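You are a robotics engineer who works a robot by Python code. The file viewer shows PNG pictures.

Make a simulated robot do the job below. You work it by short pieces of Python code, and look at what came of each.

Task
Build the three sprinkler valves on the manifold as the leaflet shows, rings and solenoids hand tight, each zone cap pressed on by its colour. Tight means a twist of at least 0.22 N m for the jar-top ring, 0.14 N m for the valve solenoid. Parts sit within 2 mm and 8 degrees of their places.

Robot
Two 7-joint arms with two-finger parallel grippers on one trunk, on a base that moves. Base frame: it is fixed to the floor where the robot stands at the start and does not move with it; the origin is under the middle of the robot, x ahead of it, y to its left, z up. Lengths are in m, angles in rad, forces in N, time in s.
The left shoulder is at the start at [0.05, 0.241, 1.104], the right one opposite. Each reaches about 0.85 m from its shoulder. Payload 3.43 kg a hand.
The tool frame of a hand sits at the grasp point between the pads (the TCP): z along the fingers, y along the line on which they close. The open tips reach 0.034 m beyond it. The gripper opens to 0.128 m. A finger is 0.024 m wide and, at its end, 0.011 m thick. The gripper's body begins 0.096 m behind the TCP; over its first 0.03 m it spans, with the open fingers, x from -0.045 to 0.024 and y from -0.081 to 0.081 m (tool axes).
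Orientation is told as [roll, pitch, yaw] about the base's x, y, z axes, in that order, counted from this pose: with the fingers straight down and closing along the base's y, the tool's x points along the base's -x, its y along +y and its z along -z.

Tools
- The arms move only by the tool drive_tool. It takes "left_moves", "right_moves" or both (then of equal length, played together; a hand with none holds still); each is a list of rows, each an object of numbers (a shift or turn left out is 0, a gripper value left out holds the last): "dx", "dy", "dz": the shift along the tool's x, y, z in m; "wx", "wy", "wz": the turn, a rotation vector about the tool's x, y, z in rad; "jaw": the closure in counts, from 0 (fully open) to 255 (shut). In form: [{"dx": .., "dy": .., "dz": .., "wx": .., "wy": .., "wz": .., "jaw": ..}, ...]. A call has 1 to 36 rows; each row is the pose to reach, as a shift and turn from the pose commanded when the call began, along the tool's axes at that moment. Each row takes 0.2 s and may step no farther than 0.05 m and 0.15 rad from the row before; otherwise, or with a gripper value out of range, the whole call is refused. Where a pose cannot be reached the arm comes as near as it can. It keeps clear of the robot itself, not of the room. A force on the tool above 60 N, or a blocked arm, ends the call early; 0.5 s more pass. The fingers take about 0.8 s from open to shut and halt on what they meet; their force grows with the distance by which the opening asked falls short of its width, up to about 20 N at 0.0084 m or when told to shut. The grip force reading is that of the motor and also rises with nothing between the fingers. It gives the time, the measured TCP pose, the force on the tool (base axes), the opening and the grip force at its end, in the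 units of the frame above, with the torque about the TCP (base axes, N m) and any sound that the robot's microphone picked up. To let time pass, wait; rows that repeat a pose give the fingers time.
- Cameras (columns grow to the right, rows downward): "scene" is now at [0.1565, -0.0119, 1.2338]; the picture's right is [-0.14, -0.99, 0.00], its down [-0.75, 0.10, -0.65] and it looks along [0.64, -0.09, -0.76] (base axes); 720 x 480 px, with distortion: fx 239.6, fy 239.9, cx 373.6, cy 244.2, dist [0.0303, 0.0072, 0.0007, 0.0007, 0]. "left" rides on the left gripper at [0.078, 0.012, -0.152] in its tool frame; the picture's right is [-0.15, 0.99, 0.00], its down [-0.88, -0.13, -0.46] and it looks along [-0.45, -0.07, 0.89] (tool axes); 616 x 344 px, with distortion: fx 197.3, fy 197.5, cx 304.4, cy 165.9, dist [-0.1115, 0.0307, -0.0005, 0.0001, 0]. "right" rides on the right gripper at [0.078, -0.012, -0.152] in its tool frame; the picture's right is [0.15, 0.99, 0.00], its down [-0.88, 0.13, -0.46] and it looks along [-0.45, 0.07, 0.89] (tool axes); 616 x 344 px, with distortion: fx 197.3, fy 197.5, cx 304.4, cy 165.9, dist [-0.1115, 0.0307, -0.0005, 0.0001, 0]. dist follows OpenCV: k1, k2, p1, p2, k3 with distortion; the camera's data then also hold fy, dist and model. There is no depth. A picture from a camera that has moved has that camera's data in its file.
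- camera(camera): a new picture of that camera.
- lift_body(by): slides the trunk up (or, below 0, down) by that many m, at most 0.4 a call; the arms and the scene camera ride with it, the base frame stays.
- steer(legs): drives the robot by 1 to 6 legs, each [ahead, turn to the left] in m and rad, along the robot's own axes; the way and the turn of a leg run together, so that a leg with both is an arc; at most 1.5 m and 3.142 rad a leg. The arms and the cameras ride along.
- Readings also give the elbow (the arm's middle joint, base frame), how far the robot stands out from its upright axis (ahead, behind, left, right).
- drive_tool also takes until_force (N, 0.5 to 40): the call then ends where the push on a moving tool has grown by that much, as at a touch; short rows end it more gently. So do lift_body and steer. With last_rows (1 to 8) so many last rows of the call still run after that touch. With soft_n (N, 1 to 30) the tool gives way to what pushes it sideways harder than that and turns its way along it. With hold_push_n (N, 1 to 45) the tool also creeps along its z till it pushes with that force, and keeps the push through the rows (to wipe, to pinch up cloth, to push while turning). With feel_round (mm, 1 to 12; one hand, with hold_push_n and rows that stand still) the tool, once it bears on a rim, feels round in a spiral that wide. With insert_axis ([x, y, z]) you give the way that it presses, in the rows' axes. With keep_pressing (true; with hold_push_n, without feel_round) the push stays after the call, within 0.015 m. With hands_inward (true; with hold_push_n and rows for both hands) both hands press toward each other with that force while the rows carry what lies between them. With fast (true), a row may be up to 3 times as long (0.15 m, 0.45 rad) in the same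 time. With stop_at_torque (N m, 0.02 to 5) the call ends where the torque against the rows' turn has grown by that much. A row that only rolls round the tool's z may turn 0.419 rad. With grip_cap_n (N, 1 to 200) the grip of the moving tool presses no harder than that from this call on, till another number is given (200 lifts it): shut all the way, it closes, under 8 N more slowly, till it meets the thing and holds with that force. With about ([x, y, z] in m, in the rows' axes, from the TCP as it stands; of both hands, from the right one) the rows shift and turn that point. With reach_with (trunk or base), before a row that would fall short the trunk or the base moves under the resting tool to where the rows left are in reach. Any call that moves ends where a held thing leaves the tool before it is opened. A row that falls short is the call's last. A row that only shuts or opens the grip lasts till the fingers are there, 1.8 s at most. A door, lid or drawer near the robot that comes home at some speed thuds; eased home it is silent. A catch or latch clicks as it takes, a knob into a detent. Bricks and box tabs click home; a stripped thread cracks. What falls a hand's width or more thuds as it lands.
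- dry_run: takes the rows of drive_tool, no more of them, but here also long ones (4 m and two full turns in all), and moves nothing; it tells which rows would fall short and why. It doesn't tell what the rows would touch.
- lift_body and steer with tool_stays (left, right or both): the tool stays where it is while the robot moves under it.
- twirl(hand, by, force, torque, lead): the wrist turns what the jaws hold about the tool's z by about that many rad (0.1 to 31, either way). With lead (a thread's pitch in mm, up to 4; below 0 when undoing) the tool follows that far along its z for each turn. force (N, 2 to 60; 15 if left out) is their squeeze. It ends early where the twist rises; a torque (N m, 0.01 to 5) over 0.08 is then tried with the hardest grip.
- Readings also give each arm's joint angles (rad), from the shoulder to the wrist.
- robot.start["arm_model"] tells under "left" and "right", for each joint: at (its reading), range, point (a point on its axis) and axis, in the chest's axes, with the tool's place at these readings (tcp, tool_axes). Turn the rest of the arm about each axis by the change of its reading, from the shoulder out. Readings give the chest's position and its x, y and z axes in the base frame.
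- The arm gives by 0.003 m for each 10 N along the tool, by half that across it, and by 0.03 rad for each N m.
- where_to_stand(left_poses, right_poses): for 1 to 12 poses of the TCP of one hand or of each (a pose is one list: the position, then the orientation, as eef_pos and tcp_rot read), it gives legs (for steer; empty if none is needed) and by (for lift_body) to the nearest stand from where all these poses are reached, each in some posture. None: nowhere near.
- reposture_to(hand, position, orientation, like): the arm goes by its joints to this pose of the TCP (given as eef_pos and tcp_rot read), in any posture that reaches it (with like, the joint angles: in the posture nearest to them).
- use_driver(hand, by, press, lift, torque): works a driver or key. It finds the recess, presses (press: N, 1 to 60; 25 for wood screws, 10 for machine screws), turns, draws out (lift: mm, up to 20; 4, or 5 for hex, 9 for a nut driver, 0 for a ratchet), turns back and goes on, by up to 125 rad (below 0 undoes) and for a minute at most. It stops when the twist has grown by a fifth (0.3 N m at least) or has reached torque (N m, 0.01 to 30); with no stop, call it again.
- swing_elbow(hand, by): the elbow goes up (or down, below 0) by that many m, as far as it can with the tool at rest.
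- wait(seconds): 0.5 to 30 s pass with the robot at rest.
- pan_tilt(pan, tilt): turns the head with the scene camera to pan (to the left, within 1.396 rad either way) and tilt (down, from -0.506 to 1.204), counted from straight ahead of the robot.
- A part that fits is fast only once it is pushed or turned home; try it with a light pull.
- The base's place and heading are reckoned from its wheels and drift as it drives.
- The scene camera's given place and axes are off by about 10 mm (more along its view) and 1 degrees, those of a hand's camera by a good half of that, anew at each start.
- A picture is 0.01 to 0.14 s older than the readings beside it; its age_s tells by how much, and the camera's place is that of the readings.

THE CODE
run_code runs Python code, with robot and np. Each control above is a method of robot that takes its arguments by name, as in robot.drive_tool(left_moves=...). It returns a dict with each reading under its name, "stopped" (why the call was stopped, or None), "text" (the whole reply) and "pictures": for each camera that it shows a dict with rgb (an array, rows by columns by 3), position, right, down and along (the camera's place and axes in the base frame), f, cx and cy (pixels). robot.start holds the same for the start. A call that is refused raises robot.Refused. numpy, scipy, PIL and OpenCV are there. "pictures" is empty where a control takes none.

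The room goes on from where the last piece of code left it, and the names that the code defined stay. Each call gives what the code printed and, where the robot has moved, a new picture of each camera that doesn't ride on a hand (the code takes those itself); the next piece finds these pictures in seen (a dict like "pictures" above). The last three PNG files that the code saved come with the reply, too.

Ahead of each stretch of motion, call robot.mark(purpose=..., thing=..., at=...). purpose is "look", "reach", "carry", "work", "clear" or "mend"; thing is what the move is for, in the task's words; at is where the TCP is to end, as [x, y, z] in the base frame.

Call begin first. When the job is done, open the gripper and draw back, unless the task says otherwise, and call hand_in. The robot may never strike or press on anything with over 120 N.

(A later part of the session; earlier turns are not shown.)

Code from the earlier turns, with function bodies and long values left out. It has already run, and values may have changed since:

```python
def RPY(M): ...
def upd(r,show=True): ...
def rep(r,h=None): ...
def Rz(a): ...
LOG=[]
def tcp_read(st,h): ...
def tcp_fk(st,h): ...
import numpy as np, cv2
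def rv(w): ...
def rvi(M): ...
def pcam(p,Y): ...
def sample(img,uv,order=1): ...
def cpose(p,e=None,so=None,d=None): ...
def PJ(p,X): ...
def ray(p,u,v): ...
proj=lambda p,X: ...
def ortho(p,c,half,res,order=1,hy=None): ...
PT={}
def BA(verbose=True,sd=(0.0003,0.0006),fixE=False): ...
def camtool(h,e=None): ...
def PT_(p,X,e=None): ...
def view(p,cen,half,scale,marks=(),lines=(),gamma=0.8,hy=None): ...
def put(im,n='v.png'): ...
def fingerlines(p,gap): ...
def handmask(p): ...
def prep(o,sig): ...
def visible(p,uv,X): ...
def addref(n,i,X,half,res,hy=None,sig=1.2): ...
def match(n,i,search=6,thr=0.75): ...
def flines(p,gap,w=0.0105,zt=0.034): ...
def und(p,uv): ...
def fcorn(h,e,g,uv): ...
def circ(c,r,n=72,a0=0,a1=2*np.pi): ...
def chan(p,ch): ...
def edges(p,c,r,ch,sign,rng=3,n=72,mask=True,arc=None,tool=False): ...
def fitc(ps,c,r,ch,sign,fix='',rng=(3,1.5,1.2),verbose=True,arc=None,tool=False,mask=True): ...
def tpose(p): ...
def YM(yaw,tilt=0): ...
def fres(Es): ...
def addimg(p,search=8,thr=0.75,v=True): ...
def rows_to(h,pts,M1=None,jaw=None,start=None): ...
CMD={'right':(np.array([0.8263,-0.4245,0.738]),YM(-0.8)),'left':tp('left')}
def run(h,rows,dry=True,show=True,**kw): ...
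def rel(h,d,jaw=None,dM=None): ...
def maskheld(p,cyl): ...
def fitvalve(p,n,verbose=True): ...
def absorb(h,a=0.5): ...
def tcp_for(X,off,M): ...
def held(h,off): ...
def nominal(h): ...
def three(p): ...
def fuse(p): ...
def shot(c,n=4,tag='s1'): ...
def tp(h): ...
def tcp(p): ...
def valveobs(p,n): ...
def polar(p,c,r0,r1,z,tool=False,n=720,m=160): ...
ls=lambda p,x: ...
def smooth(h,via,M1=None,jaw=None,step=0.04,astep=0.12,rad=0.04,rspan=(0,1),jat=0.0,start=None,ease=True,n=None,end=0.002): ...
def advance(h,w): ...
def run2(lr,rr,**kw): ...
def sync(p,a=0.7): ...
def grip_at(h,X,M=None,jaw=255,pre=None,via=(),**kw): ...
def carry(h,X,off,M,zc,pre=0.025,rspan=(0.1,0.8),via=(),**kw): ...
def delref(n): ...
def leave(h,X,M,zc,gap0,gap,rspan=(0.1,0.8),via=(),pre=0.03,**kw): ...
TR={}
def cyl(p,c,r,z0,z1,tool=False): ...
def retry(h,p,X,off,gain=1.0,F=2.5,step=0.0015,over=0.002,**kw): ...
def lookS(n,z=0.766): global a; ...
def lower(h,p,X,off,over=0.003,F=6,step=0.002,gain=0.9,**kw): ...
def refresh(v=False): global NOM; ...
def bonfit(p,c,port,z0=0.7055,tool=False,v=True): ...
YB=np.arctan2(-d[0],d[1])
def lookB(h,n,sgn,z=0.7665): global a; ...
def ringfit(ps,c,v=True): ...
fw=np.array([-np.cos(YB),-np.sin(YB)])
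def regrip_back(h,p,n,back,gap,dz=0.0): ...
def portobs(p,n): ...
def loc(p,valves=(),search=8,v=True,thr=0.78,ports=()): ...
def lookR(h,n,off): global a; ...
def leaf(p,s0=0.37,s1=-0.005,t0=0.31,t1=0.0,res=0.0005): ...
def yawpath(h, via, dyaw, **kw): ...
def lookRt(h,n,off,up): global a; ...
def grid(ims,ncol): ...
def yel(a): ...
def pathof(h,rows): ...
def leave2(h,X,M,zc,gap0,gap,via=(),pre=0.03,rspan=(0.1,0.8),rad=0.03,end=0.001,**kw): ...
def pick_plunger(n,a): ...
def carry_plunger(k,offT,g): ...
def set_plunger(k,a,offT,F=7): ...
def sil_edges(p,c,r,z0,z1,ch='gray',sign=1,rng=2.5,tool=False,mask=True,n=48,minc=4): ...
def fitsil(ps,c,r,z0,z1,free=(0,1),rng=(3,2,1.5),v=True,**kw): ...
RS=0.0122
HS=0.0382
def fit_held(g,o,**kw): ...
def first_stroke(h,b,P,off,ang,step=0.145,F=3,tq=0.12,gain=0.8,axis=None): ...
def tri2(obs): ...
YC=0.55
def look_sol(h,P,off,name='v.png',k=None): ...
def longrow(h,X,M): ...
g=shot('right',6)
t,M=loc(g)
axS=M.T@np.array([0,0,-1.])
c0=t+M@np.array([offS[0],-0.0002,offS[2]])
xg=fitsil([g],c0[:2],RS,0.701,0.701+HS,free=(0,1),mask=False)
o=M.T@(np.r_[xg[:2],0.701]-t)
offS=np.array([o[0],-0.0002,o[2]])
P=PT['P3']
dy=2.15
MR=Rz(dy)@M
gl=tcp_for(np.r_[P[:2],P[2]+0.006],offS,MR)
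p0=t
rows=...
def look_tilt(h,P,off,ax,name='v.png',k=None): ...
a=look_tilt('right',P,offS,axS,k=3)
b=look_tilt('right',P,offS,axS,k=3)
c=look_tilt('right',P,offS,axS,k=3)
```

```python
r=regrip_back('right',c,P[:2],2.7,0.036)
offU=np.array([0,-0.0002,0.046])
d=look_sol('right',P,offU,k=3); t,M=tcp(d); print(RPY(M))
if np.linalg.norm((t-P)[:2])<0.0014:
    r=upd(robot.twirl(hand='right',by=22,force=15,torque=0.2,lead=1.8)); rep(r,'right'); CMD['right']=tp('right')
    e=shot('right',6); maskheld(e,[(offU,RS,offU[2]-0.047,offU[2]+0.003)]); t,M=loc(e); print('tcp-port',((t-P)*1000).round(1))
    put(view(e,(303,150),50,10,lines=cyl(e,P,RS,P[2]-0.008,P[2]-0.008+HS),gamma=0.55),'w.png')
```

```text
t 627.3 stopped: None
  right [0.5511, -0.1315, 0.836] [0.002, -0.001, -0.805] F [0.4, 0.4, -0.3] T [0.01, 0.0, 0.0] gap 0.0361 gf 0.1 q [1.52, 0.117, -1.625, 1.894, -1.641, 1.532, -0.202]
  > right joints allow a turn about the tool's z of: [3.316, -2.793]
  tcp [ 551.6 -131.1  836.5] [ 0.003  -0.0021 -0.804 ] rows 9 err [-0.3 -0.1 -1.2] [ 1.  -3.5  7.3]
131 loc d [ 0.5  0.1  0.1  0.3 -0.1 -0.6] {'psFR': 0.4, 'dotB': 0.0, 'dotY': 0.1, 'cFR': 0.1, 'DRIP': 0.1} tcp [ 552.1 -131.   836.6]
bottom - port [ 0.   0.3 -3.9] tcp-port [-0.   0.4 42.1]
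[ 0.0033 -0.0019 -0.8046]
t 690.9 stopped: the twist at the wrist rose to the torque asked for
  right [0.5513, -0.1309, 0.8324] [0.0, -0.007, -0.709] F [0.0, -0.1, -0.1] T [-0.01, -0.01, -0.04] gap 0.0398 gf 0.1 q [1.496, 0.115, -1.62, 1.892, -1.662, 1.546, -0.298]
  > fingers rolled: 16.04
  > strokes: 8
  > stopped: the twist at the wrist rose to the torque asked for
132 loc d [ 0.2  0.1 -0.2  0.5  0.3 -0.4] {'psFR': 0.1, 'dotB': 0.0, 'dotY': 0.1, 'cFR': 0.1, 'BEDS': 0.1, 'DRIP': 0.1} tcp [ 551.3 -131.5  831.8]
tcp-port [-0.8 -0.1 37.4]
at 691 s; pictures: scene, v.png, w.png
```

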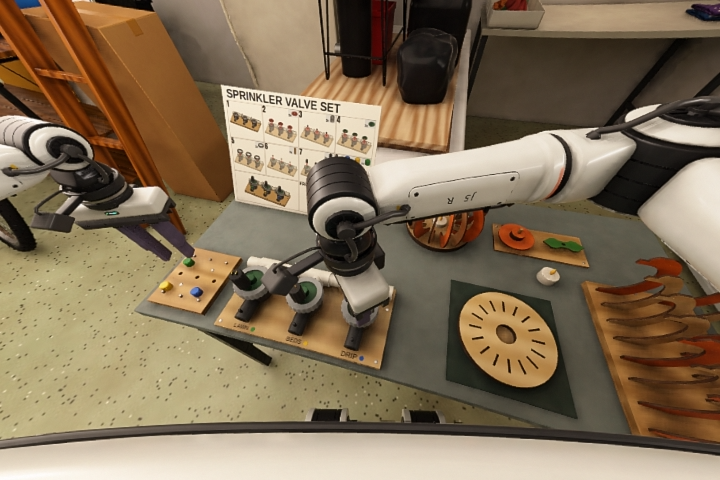

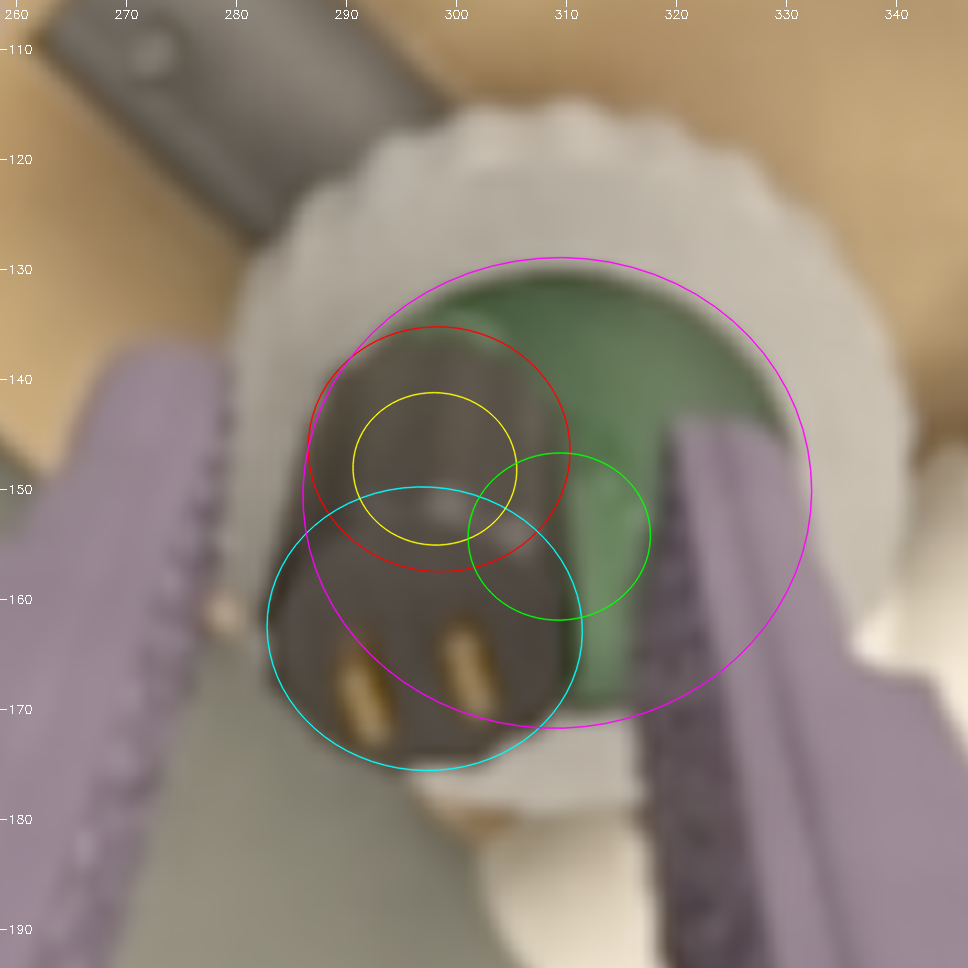

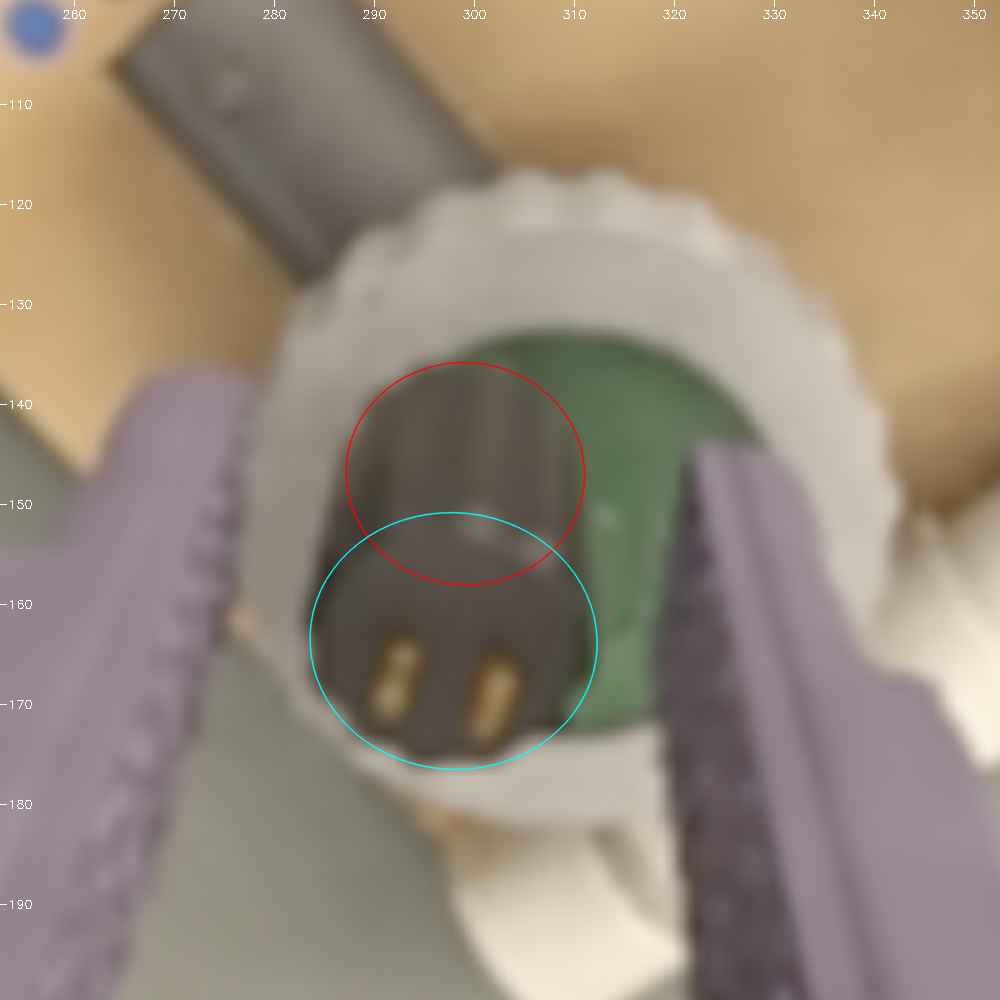

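```python
PG={k:np.r_[PT['V%d'%k][:2]+0.0588*fw[:2],0.756] for k in(1,2,3)}
print(PG)
def seen_in(X,maxd=0.3):
    out=[]
    for p in LOG:
        if p['cam']=='scene' or 'd' not in p: continue
        t,M=cpose(p); q=(X-t)@M; H,W=p['rgb'].shape[:2]
        if q[2]<0.05 or abs(q[0]/q[2])>1.9 or abs(q[1]/q[2])>1.1: continue
        uv=PJ(p,X)
        if 10<uv[0]<W-10 and 10<uv[1]<H-10 and not handmask(p)[int(uv[1]),int(uv[0])] and np.linalg.norm(q)<maxd:
            d=t-X; out.append((p['id'],round(float(np.linalg.norm(q)),2),int(np.degrees(np.arctan2(np.hypot(*d[:2]),d[2]))),int(np.degrees(np.arctan2(d[1],d[0])))))
    return out
for k in PG: print(k,seen_in(PG[k]))
```

```text
{1: array([0.4811, 0.0974, 0.756 ]), 2: array([ 0.4956, -0.0198,  0.756 ]), 3: array([ 0.5103, -0.1366,  0.756 ])}
1 [(30, 0.25, 35, -85), (31, 0.24, 36, -85), (34, 0.2, 8, -100), (35, 0.2, 8, -100), (37, 0.19, 8, -100), (41, 0.23, 16, -64), (42, 0.21, 17, -65), (43, 0.21, 17, -65), (44, 0.2, 18, -62), (47, 0.23, 51, 45), (48, 0.27, 38, -79), (49, 0.26, 40, -80), (56, 0.28, 39, -37), (57, 0.26, 41, -37), (61, 0.22, 4, 164), (62, 0.2, 5, 163), (79, 0.23, 31, -20), (80, 0.2, 9, 108), (81, 0.23, 34, 2), (83, 0.24, 46, 49), (94, 0.24, 46, 49), (95, 0.23, 50, 48), (102, 0.26, 51, 57), (103, 0.25, 55, 57), (104, 0.29, 35, -39), (105, 0.28, 37, -39), (106, 0.29, 55, 64), (107, 0.28, 59, 64), (114, 0.23, 7, 179), (116, 0.22, 9, -130), (121, 0.24, 13, -81), (122, 0.23, 14, -83), (124, 0.23, 13, -76), (125, 0.23, 17, -93)]
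2 [(30, 0.2, 7, -98), (31, 0.19, 7, -97), (34, 0.22, 24, 102), (35, 0.21, 25, 102), (37, 0.21, 25, 102), (48, 0.22, 13, -72), (49, 0.2, 14, -74), (52, 0.27, 37, -81), (53, 0.25, 39, -82), (56, 0.25, 30, 3), (57, 0.23, 32, 4), (61, 0.25, 29, 103), (62, 0.23, 32, 104), (66, 0.28, 38, -34), (67, 0.26, 41, -35), (72, 0.2, 15, 85), (73, 0.22, 33, -13), (78, 0.24, 30, 38), (79, 0.23, 32, 37), (80, 0.25, 37, 99), (86, 0.25, 27, -54), (87, 0.24, 28, -54), (88, 0.24, 28, -53), (89, 0.21, 20, -83), (91, 0.24, 39, -27), (98, 0.29, 32, 51), (100, 0.28, 34, 51), (101, 0.27, 35, 51), (108, 0.29, 35, -39), (109, 0.28, 37, -40), (112, 0.28, 34, 52), (113, 0.28, 35, 51), (114, 0.26, 29, 110), (115, 0.27, 34, 50), (116, 0.24, 23, 113), (121, 0.24, 14, 95), (122, 0.23, 15, 97), (124, 0.23, 16, 91), (125, 0.23, 13, 111), (128, 0.25, 17, -74), (129, 0.25, 17, -74), (131, 0.23, 15, -88), (132, 0.23, 17, -93)]
3 [(19, 0.24, 10, 56), (20, 0.21, 15, 88), (21, 0.2, 16, 86), (22, 0.2, 16, 86), (23, 0.2, 16, 86), (24, 0.2, 17, 85), (25, 0.25, 9, 20), (30, 0.22, 24, 101), (31, 0.21, 25, 101), (32, 0.21, 40, -75), (33, 0.19, 44, -74), (52, 0.22, 12, -77), (53, 0.2, 13, -80), (55, 0.3, 63, -4), (56, 0.27, 37, 47), (57, 0.26, 40, 48), (66, 0.25, 30, 8), (67, 0.23, 32, 8), (70, 0.22, 22, 41), (71, 0.21, 24, 40), (72, 0.26, 41, 93), (73, 0.23, 36, 40), (89, 0.2, 13, 97), (91, 0.23, 34, 21), (104, 0.29, 34, 50), (105, 0.27, 36, 51), (110, 0.25, 42, -56), (111, 0.22, 51, -57), (121, 0.29, 37, 96), (122, 0.29, 38, 97), (123, 0.25, 27, 42), (125, 0.28, 37, 101), (128, 0.24, 10, 84), (129, 0.24, 10, 83), (131, 0.23, 14, 103), (132, 0.22, 13, 110)]
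at 691 s; pictures: none, as the robot has not moved
```

```python
SEL={1:(31,37,43,114,116,125,95,103),2:(31,49,37,62,124,125,116,72),3:(21,24,31,53,132,128,111,33)}
def pegview(k,r=0.003,z0=0.747,sc=8,half=11):
    return [view(LOG[i],PJ(LOG[i],np.r_[PG[k][:2],0.752]),half,sc,lines=cyl(LOG[i],PG[k],r,z0,PG[k][2]),gamma=0.6) for i in SEL[k]]
put(grid(pegview(1)+pegview(2)+pegview(3),8),'v.png')
def pegraw(k,sc=8,half=11):
    return [view(LOG[i],PJ(LOG[i],np.r_[PG[k][:2],0.752]),half,sc,gamma=0.6) for i in SEL[k]]
put(grid(pegraw(1)+pegraw(2)+pegraw(3),8),'w.png')
```

```text
at 691 s; pictures: v.png, w.png
```

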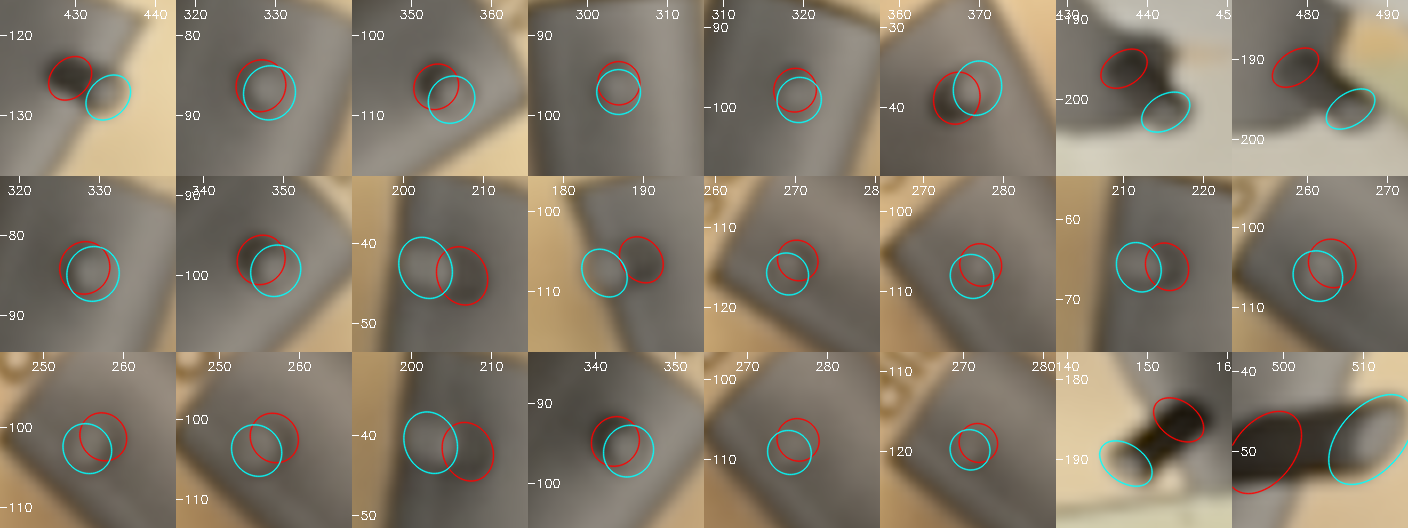

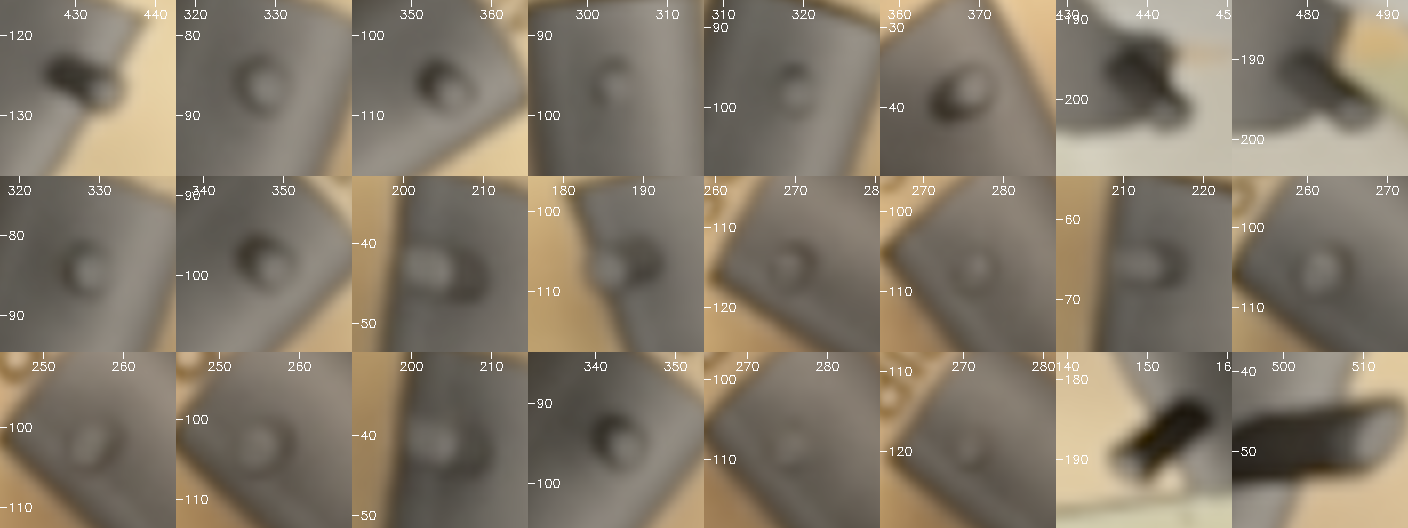

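```python
lat=np.array([-fw[1],fw[0]])
OB={1:(30,31,42,43,44,48,49,56,57,81,94,95,102,103,125,79),2:(34,35,37,49,52,53,56,57,61,62,66,67,73,78,79,80,116,114),3:(21,24,30,31,32,33,53,56,57,66,67,70,71,72,73,110,111,123)}
for k in(1,2,3):
    x=fitsil([LOG[i] for i in OB[k]],PG[k],0.0029,0.747,0.756,free=(0,1,2,3,4),rng=(1.5,1.2,1.0),minc=5)
    d=x[:2]-PT['V%d'%k][:2]; d2=x[:2]-PT['P%d'%k][:2]; print(k,'off valve',(d@fw[:2]*1000).round(2),(d@lat*1000).round(2),'off port',(d2@fw[:2]*1000).round(2),(d2@lat*1000).round(2))
    x=fitsil([LOG[i] for i in OB[k]],PG[k],0.0028,0.747,0.7555,free=(0,1),rng=(1.5,1.2,1.0),minc=5)
    d=x[:2]-PT['V%d'%k][:2]; d2=x[:2]-PT['P%d'%k][:2]; print(k,'   off valve',(d@fw[:2]*1000).round(2),(d@lat*1000).round(2),'off port',(d2@fw[:2]*1000).round(2),(d2@lat*1000).round(2))
for n in('cG','cY','cB'): print(n,seen_in(TR[n],0.3))
```

```text
cyl [480.73  96.91   2.72 746.44 756.38] n [56, 56, 52, 52, 50, 56, 56, 49, 56, 42, 56, 52, 60, 63, 52, 15] med 0.19
1 off valve 59.23 0.49 off port 41.74 0.67
cyl [480.73  97.02   2.8  747.   755.5 ] n [54, 56, 50, 50, 51, 54, 56, 41, 54, 35, 57, 50, 48, 47, 52, 15] med 0.21
1    off valve 59.22 0.38 off port 41.72 0.55
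cyl [495.42 -19.83   2.95 746.3  755.8 ] n [29, 27, 26, 51, 55, 56, 6, 37, 42, 48, 54, 56, 44, 30, 30, 56, 30, 39] med 0.19
2 off valve 58.93 0.05 off port 41.73 0.58
cyl [495.52 -19.69   2.8  747.   755.5 ] n [29, 27, 26, 50, 54, 56, 2, 34, 41, 45, 54, 54, 39, 29, 29, 54, 28, 35] med 0.34
2    off valve 58.83 -0.08 off port 41.62 0.46
cyl [ 510.15 -136.89    2.76  745.69  756.05] n [31, 28, 22, 23, 65, 73, 50, 48, 45, 14, 30, 26, 27, 55, 38, 58, 64, 29] med 0.16
3 off valve 58.99 0.27 off port 42.28 0.22
cyl [ 510.15 -136.62    2.8   747.    755.5 ] n [30, 24, 21, 22, 52, 56, 50, 44, 40, 8, 29, 26, 26, 53, 28, 56, 50, 27] med 0.3
3    off valve 58.97 0.0 off port 42.25 -0.04
cG [(69, 0.29, 57, -62), (80, 0.3, 41, -110), (83, 0.22, 27, -56), (94, 0.22, 27, -56), (95, 0.2, 30, -56), (102, 0.2, 18, -40), (103, 0.18, 21, -38), (106, 0.19, 13, 0), (107, 0.18, 15, 3), (120, 0.21, 19, -153)]
cY [(38, 0.23, 34, -70), (40, 0.21, 37, -70), (45, 0.23, 34, -49), (50, 0.22, 32, -85), (83, 0.24, 37, -33), (94, 0.24, 37, -33), (95, 0.23, 40, -33), (106, 0.22, 30, 1), (120, 0.2, 8, -87)]
cB [(34, 0.28, 36, -93), (35, 0.28, 37, -93), (37, 0.27, 37, -93), (38, 0.2, 16, -57), (40, 0.18, 19, -57), (44, 0.29, 42, -82), (45, 0.2, 21, -18), (47, 0.21, 35, -5), (50, 0.19, 13, -92), (51, 0.18, 15, -90), (61, 0.28, 29, -98), (62, 0.26, 31, -99), (64, 0.29, 46, -40), (80, 0.24, 26, -98), (101, 0.3, 34, -50), (106, 0.23, 33, 38), (107, 0.21, 37, 38), (114, 0.29, 29, -104), (116, 0.3, 34, -99), (120, 0.2, 13, 103)]
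at 691 s; pictures: none, as the robot has not moved
```

```python
PG={1:np.array([0.4808,0.0971,0.756]),2:np.array([0.4954,-0.0198,0.756]),3:np.array([0.5102,-0.1368,0.756])}
def chG(a): a=a.astype(float); return 200*(a[...,1]-a[...,0])/(a.sum(-1)/3+25)
def chB(a): a=a.astype(float); return 200*(a[...,2]-a[...,0])/(a.sum(-1)/3+25)
def chY(a): a=a.astype(float); return 200*(a[...,1]-a[...,2])/(a.sum(-1)/3+25)
CH={'cG':chG,'cY':chY,'cB':chB}
aL=shot('left',6); loc(aL)
CV={'cG':(69,94,95,102,103,106,107,aL['id']),'cY':(38,40,45,94,95,106,aL['id']),'cB':(38,40,45,47,51,64,106,107,aL['id'])}
CP={}; ims=[]
for n in CV:
    x=fitsil([LOG[i] for i in CV[n]],TR[n],0.0095,0.716,0.730,free=(0,1,2,3,4),ch=CH[n],sign=-1,rng=(3,2,1.5)); CP[n]=x
    ids=CV[n][:2]+CV[n][-4:]
    ims+=[view(LOG[i],PJ(LOG[i],np.r_[x[:2],0.723]),22,5,lines=cyl(LOG[i],x,x[2],x[3],x[4]),gamma=0.8) for i in ids]
put(grid(ims,6),'v.png')
put(view(LOG[69],(545,160),35,12),'w.png')
```

```text
133 loc d [-0.6  0.6  0.4  0.6 -0.4 -0.7] {'psRL': 0.2, 'tW': 0.2, 'tcFL': 0.3} tcp [540.9 313.6 786. ]
cyl [541.59 312.98   8.39 716.99 730.41] n [76, 56, 58, 54, 56, 52, 53, 54] med 0.26
cyl [474.92 309.     9.64 716.54 729.73] n [58, 60, 58, 56, 60, 23, 49] med 0.24
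cyl [487.19 235.42   8.86 717.48 729.24] n [52, 54, 54, 58, 49, 69, 56, 58, 52] med 0.27
at 691 s; pictures: v.png, w.png
```

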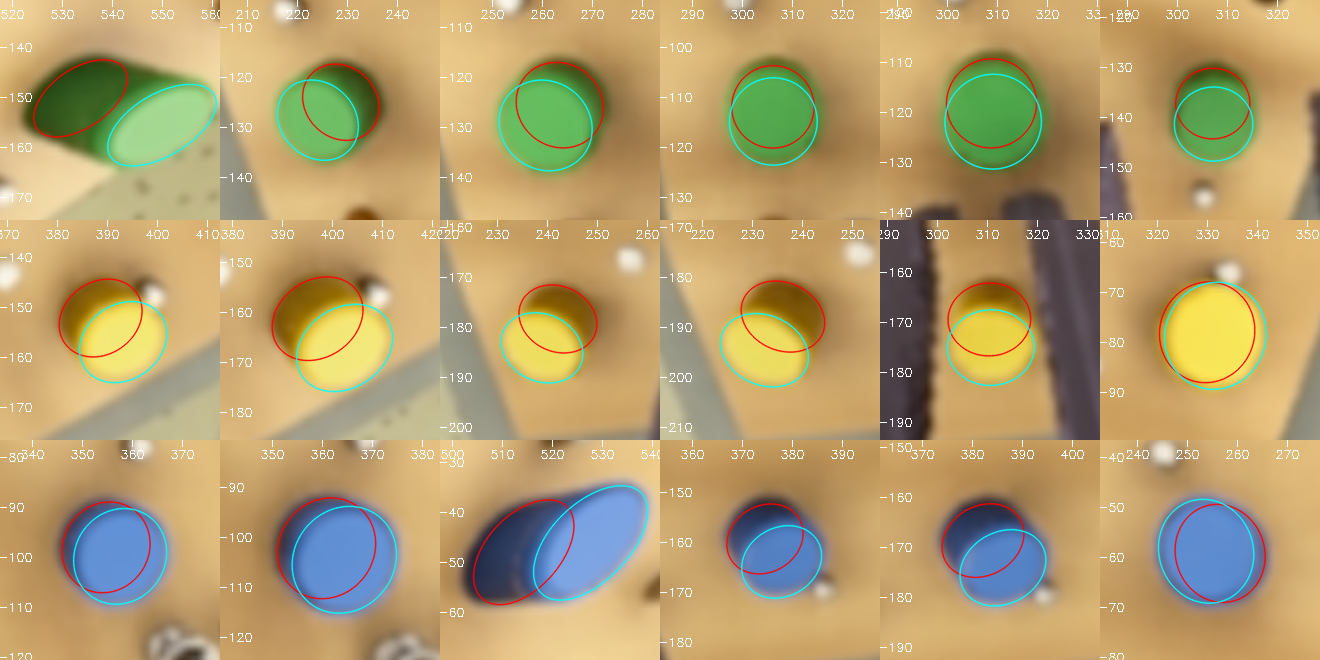

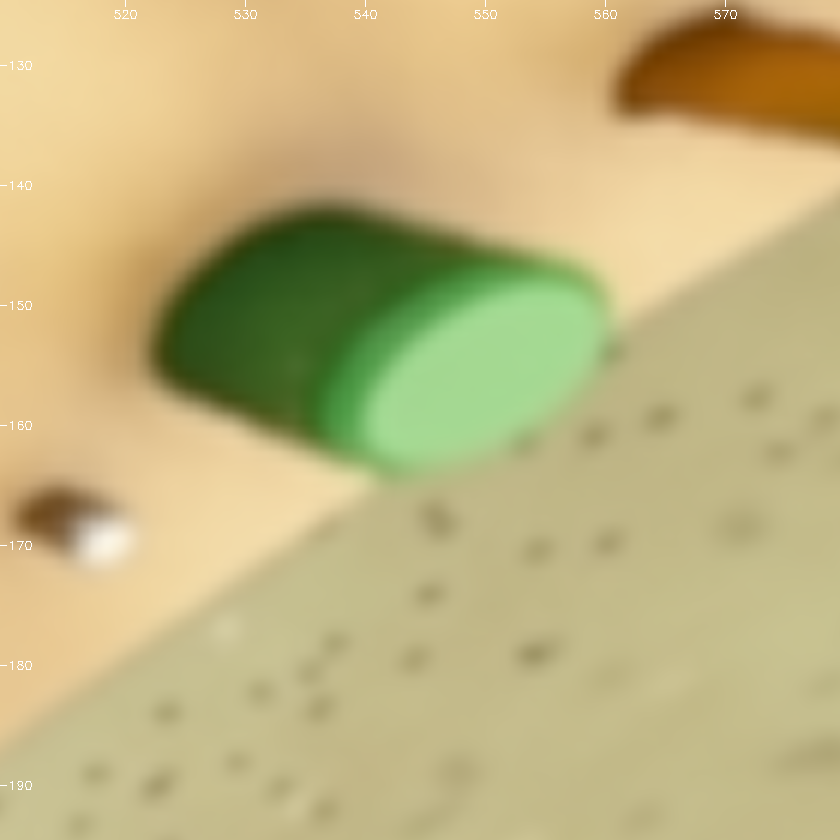

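```python
RC=0.009; HC=0.0145
for n in CP: TR[n]=np.r_[CP[n][:2],0.7303]
def fit_cap(p,n,c=None,**kw):
    return fitsil([p],TR[n] if c is None else c,CP[n][2],CP[n][3],CP[n][4],free=(0,1),ch=CH[n],sign=-1,**kw)
x=fit_cap(aL,'cG'); sync(aL,0.9); sync(e,0.7)
XL=np.r_[x[:2],0.7535]
p0=CMD['right'][0]
rr=smooth('right',[np.r_[p0[:2],0.905],[0.60,-0.42,0.93]],None,rad=0.035,end=0.004,step=0.042)
N=len(rr); print(N)
lr=smooth('left',[XL],YM(YC),step=0.02,n=N-7,end=0.001); lr+=[dict(lr[-1])]+[dict(lr[-1],jaw=255)]*6
robot.mark(purpose='reach',thing='zone cap (green)',at=XL.tolist())
r=run2(lr,rr)
def held_cap(n):
    g=shot('left',6); t,M=loc(g); o=M.T@(np.r_[TR[n][:2],0.7158]-t); print('expected bottom in tool',(o*1000).round(2))
    zb=o[2]-(CP[n][3]-0.7158); zt=o[2]-(CP[n][4]-0.7158)
    xh=fitsil([g],[o[0],-0.0002],CP[n][2],zb,zt,free=(0,1),ch=CH[n],sign=-1,tool=True,mask=False)
    put(view(g,(308,150),26,18,lines=cyl(g,xh,CP[n][2],zb,zt,tool=True),gamma=0.7),'v.png')
    return g,np.array([xh[0],-0.0002,o[2]])
g,offC=held_cap('cG')
```

```text
cyl [541.6  313.16   8.39 716.99 730.41] n [54] med 0.2
12
DRY: right hand would fall short: row 11, 12 (row 11: joint 4 at its end (1 is at the shoulder); short by 0.013 m and 0.0 rad; the last pose is in reach with the trunk moved by -0.05 m; with reach_with the robot looks for a place from which the rows are in reach)
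Traceback (most recent call last):
  File "code151", line 12, in <module>
    r=run2(lr,rr)
  File "code45", line 24, in run2
    if not t.startswith('every row'): print('DRY:',t); raise Exception('not in reach')
                                                       ^^^^^^^^^^^^^^^^^^^^^^^^^^^^^^^
Exception: not in reach
at 691 s; pictures: scene
```

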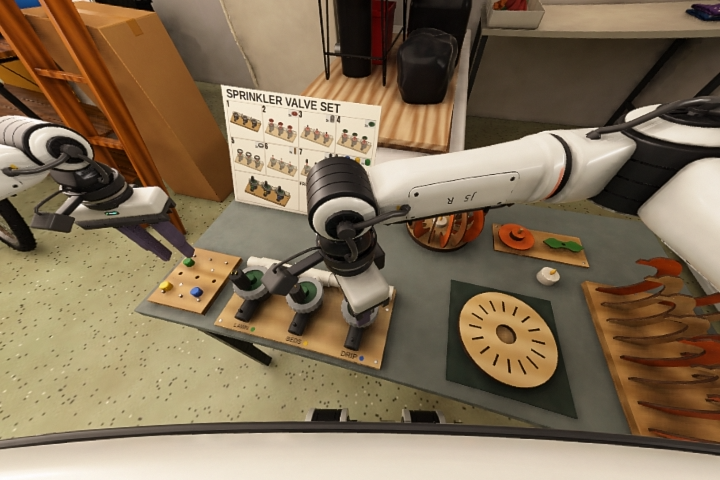

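```python
rr=smooth('right',[np.r_[p0[:2],0.905],[0.69,-0.41,0.93]],None,rad=0.035,end=0.004,step=0.042)
N=len(rr); print(N)
lr=smooth('left',[XL],YM(YC),step=0.02,n=N-7,end=0.001); lr+=[dict(lr[-1])]+[dict(lr[-1],jaw=255)]*6
robot.mark(purpose='reach',thing='zone cap (green)',at=XL.tolist())
r=run2(lr,rr)
def held_cap(n):
    g=shot('left',6); t,M=loc(g); o=M.T@(np.r_[TR[n][:2],0.7158]-t); print('expected bottom in tool',(o*1000).round(2))
    zb=o[2]-(CP[n][3]-0.7158); zt=o[2]-(CP[n][4]-0.7158)
    xh=fitsil([g],[o[0],-0.0002],CP[n][2],zb,zt,free=(0,1),ch=CH[n],sign=-1,tool=True,mask=False)
    put(view(g,(308,150),26,18,lines=cyl(g,xh,CP[n][2],zb,zt,tool=True),gamma=0.7),'v.png')
    return g,np.array([xh[0],-0.0002,o[2]])
g,offC=held_cap('cG')
```

```text
12
t 693.6 stopped: None
  left [0.5411, 0.3133, 0.7537] [0.003, -0.001, 0.55] F [0.1, 0.4, -0.4] T [-0.02, 0.0, 0.06] gap 0.0176 gf 20.2 q [0.901, 1.147, -1.011, 1.47, -1.824, 1.482, -2.688]
  right [0.6903, -0.4094, 0.9294] [0.0, -0.005, -0.707] F [0.8, -0.2, -0.6] T [0.04, -0.01, -0.02] gap 0.0398 gf 0.1 q [1.606, 1.166, -1.367, 2.22, -1.421, 1.751, -1.009]
  > left joints allow a turn about the tool's z of: [0.175, -5.76]
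  > right joints allow a turn about the tool's z of: [4.014, -1.92]
  left tcp [542.  312.4 753.4] err [ 0.4 -0.7 -0.1] [ 2.2 -0.1  0.2]
  right tcp [ 689.8 -410.4  929.6] err [-0.2 -0.4 -0.4] [1.6 1.2 0.5]
134 loc d [-0.8  0.5  0.4  0.1 -0.4 -0.7] {'psRL': 0.1, 'tW': 0.2, 'tcFL': 0.3} tcp [541.2 312.9 753.8]
expected bottom in tool [-0.31 -0.15 38.02]
cyl [ 0.04 -0.23  8.39 36.84 23.42] n [52] med 0.12
at 694 s; pictures: scene, v.png
```

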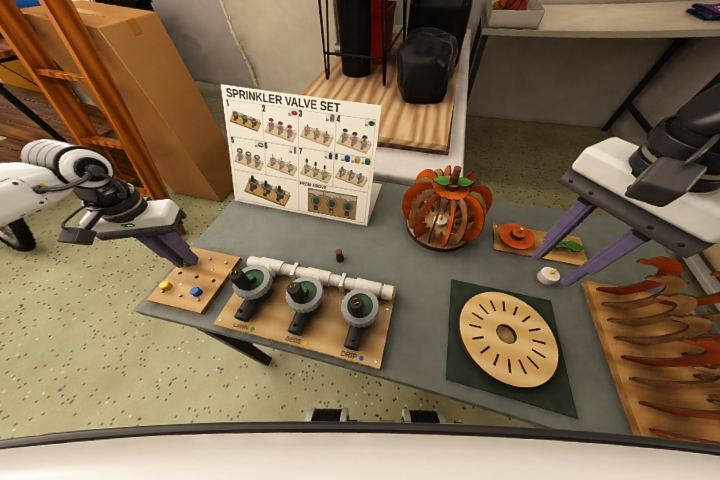

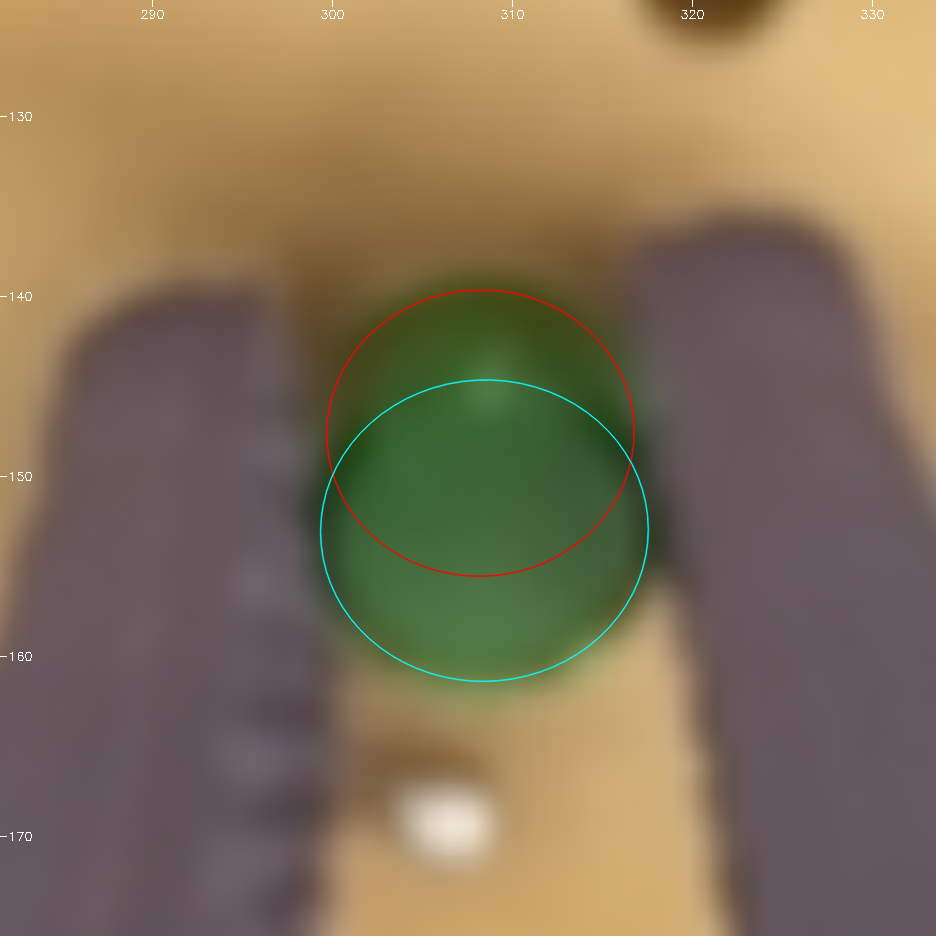

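```python
offC=np.array([-0.0001,-0.0002,0.038])
def carry_cap(k,g,off,n):
    sync(g,0.7); ML=YM(YB); P=PG[k]; p0=CMD['left'][0]
    gl=tcp_for(P+[0,0,0.004],off,ML)
    via=[np.r_[p0[:2],0.805]]
    if k==1: via+=[[0.472,0.18,0.822]]
    else: via+=[np.r_[PG[1][:2]+0.012*fw[:2]+[0,0.06],0.828],np.r_[gl[:2]+0.01*fw[:2]+[-0.005,0.04],0.828]]
    via+=[np.r_[gl[:2],gl[2]+0.02],gl]
    rows=smooth('left',via,ML,rad=0.03,end=0.001,rspan=(0.35,0.8))
    print((pathof('left',rows)*1000).round(0).tolist())
    robot.mark(purpose='carry',thing='zone cap (%s)'%n,at=[float(P[0]),float(P[1]),0.785])
    r=run('left',rows)
    return look_cap(k,off)
def look_cap(k,off,name='v.png'):
    P=PG[k]; a=shot('left',6); maskheld(a,[(off,RC,off[2]-0.016,off[2])]); t,M=loc(a)
    print('cap bottom - peg top',((t+M@off-P)*1000).round(1))
    L=cyl(a,off,RC,off[2],off[2]-HC,tool=True)+[PJ(a,circ(P,0.0028))]
    for s in(-1,1): L.append(PJ(a,np.array([np.r_[P[:2]+s*0.013*lat+j*fw[:2],0.733] for j in(-0.01,0.012)])))
    put(view(a,(308,148),30,16,lines=L,gamma=0.7),name); return a
a=carry_cap(1,g,offC,'green')
```

```text
[[541.0, 313.0, 769.0], [537.0, 305.0, 800.0], [520.0, 272.0, 810.0], [503.0, 240.0, 814.0], [487.0, 209.0, 818.0], [476.0, 176.0, 821.0], [476.0, 141.0, 820.0], [479.0, 111.0, 817.0], [481.0, 99.0, 809.0], [481.0, 97.0, 803.0], [481.0, 97.0, 799.0], [481.0, 97.0, 798.0]]
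t 696.3 stopped: None
  left [0.4804, 0.0982, 0.799] [-0.001, -0.003, 0.123] F [-0.4, 0.4, 0.8] T [-0.01, 0.01, 0.0] gap 0.0176 gf 20.2 q [0.852, 1.19, -1.026, 2.281, -1.848, 1.625, -2.363]
  > left joints allow a turn about the tool's z of: [0.524, -5.411]
  tcp [481.   97.1 798.8] [-0.0018 -0.0034  0.1234] rows 12 err [ 0.4 -0.2  0.8] [-1.4 -3.6 -0.9]
135 loc d [ 0.4  0.1 -0.3  0.6  1.  -0. ] {'psFL': 0.2, 'psFR': 1.7, 'ptRR': 0.4, 'pmRR': 0.7, 'disc0': 0.2, 'disc1': 0.7, 'dotB': 0.2, 'dotY': 0.2, 'dotG': 0.0, 'cFR': 0.1, 'LAWN': 0.0, 'BEDS': 0.1, 'DRIP': 0.0, 'tW': 0.1, 'tcFL': 0.4} tcp [481.3  97.3 798.4]
cap bottom - peg top [0.7 0.  4.4]
at 696 s; pictures: scene, v.png
```

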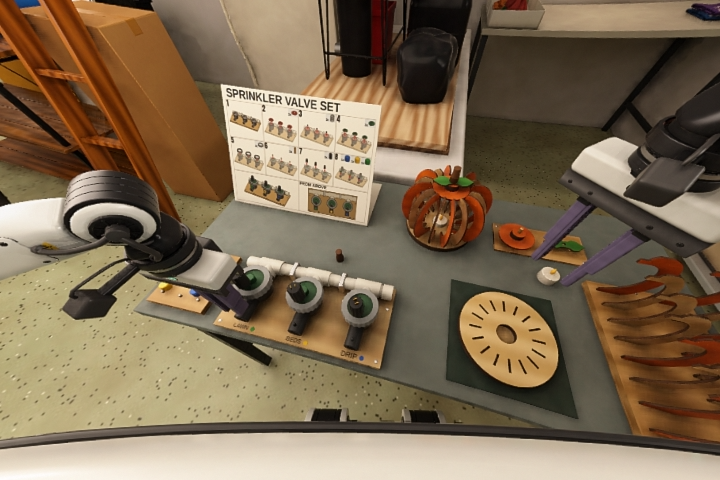

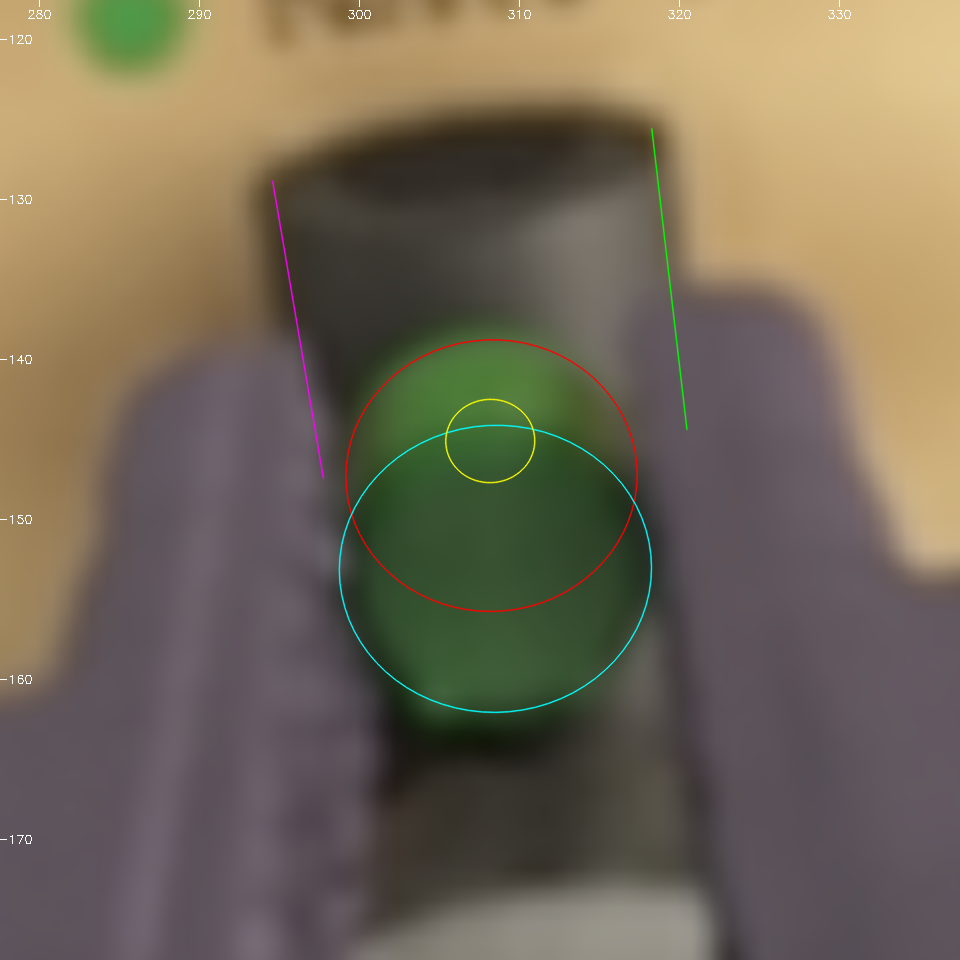

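```python
P=PG[1]
robot.mark(purpose='carry',thing='zone cap (green)',at=[float(P[0]),float(P[1]),0.785])
r=lower('left',a,P,offC,over=0.0105,F=5,step=0.002)
b=look_cap(1,offC)
```

```text
shift [-0.7 -0.  -4.4]
t 698.9 stopped: stopped in row 9 (left hand): the force on the tool changed by as much as was asked; the commanded pose now lies on the row's line, as far along as the tool got
  left [0.4798, 0.0979, 0.7863] [-0.001, -0.003, 0.123] F [0.4, -0.1, 1.0] T [-0.03, 0.0, 0.02] gap 0.0176 gf 20.1 q [0.824, 1.192, -1.044, 2.272, -1.883, 1.595, -2.368]
  > left joints allow a turn about the tool's z of: [0.524, -5.585]
  > stopped in row 9 (left hand): the force on the tool changed by as much as was asked; the commanded pose now lies on the row's line, as far along as the tool got
  tcp [480.3  97.2 786. ] [-0.0017 -0.0026  0.1242] rows 9 err [0. 0. 0.] [0. 0. 0.]
136 loc d [-0.   0.4 -0.3  0.2  0.5 -0.2] {'psFL': 0.4, 'psFR': 1.0, 'ptRR': 0.4, 'disc1': 0.4, 'dotB': 0.2, 'dotY': 0.2, 'dotG': 0.1, 'cFR': 0.2, 'LAWN': 0.0, 'BEDS': 0.1, 'DRIP': 0.1, 'tW': 0.2, 'tcFL': 0.5} tcp [480.2  97.5 785.7]
cap bottom - peg top [-0.3  0.2 -8.3]
at 699 s; pictures: scene, v.png
```

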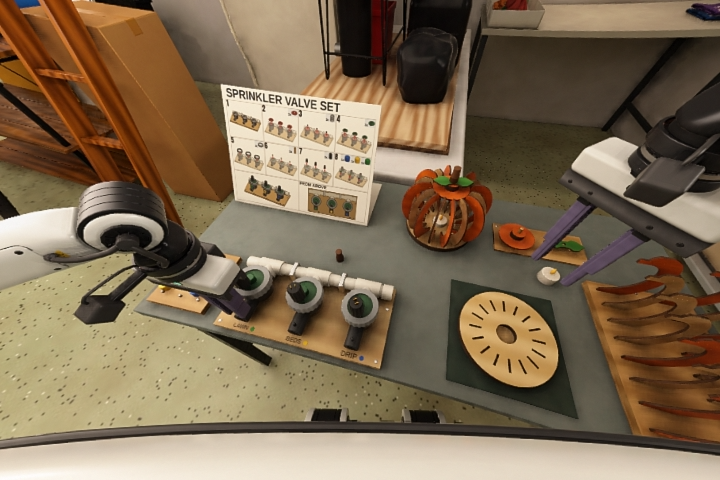

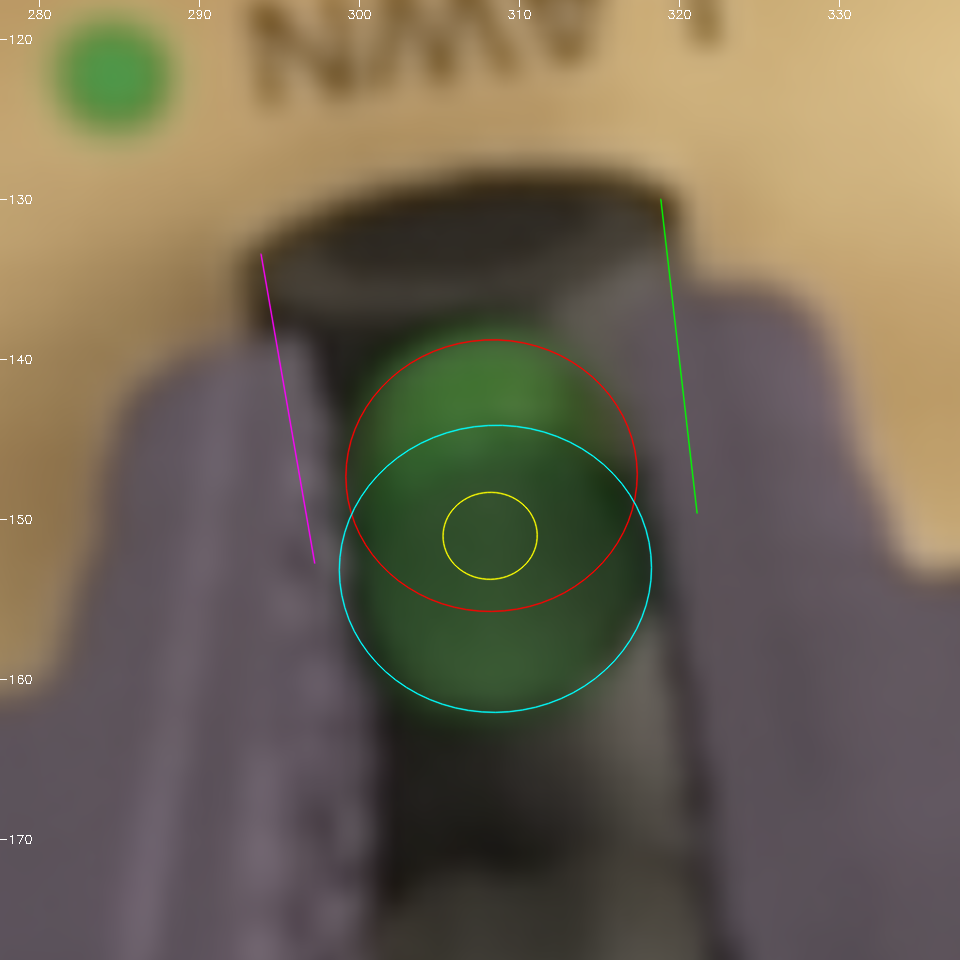

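```python
robot.mark(purpose='work',thing='zone cap (green)',at=[float(P[0]),float(P[1]),0.783])
r=run('left',[rel('left',[0,0,-0.0012*k]) for k in range(1,10)],until_force=20)
c=look_cap(1,offC)
```

```text
t 701.0 stopped: None
  left [0.4801, 0.0973, 0.7793] [-0.001, -0.004, 0.124] F [-0.3, -1.8, 15.2] T [-0.06, 0.03, 0.0] gap 0.0177 gf 20.1 q [0.81, 1.189, -1.051, 2.264, -1.901, 1.58, -2.374]
  > left joints allow a turn about the tool's z of: [0.524, -5.585]
  > heard: snap
  tcp [480.4  97.3 779.9] [-0.0011 -0.0054  0.1237] rows 9 err [0.1 0.1 4.7] [ 1.  -2.7 -0.5]
137 loc d [ 0.3  0.2 -0.1 -0.8 -0.3 -1.4] {'psFL': 0.3, 'psFR': 1.9, 'ptRR': 0.5, 'dotB': 0.2, 'dotY': 0.1, 'dotG': 0.0, 'cFR': 0.1, 'LAWN': 0.1, 'BEDS': 0.1, 'DRIP': 0.1, 'tW': 0.1, 'tcFL': 0.3} tcp [480.8  97.3 779.9]
cap bottom - peg top [  0.4  -0.1 -14.1]
at 701 s; pictures: scene, v.png
```

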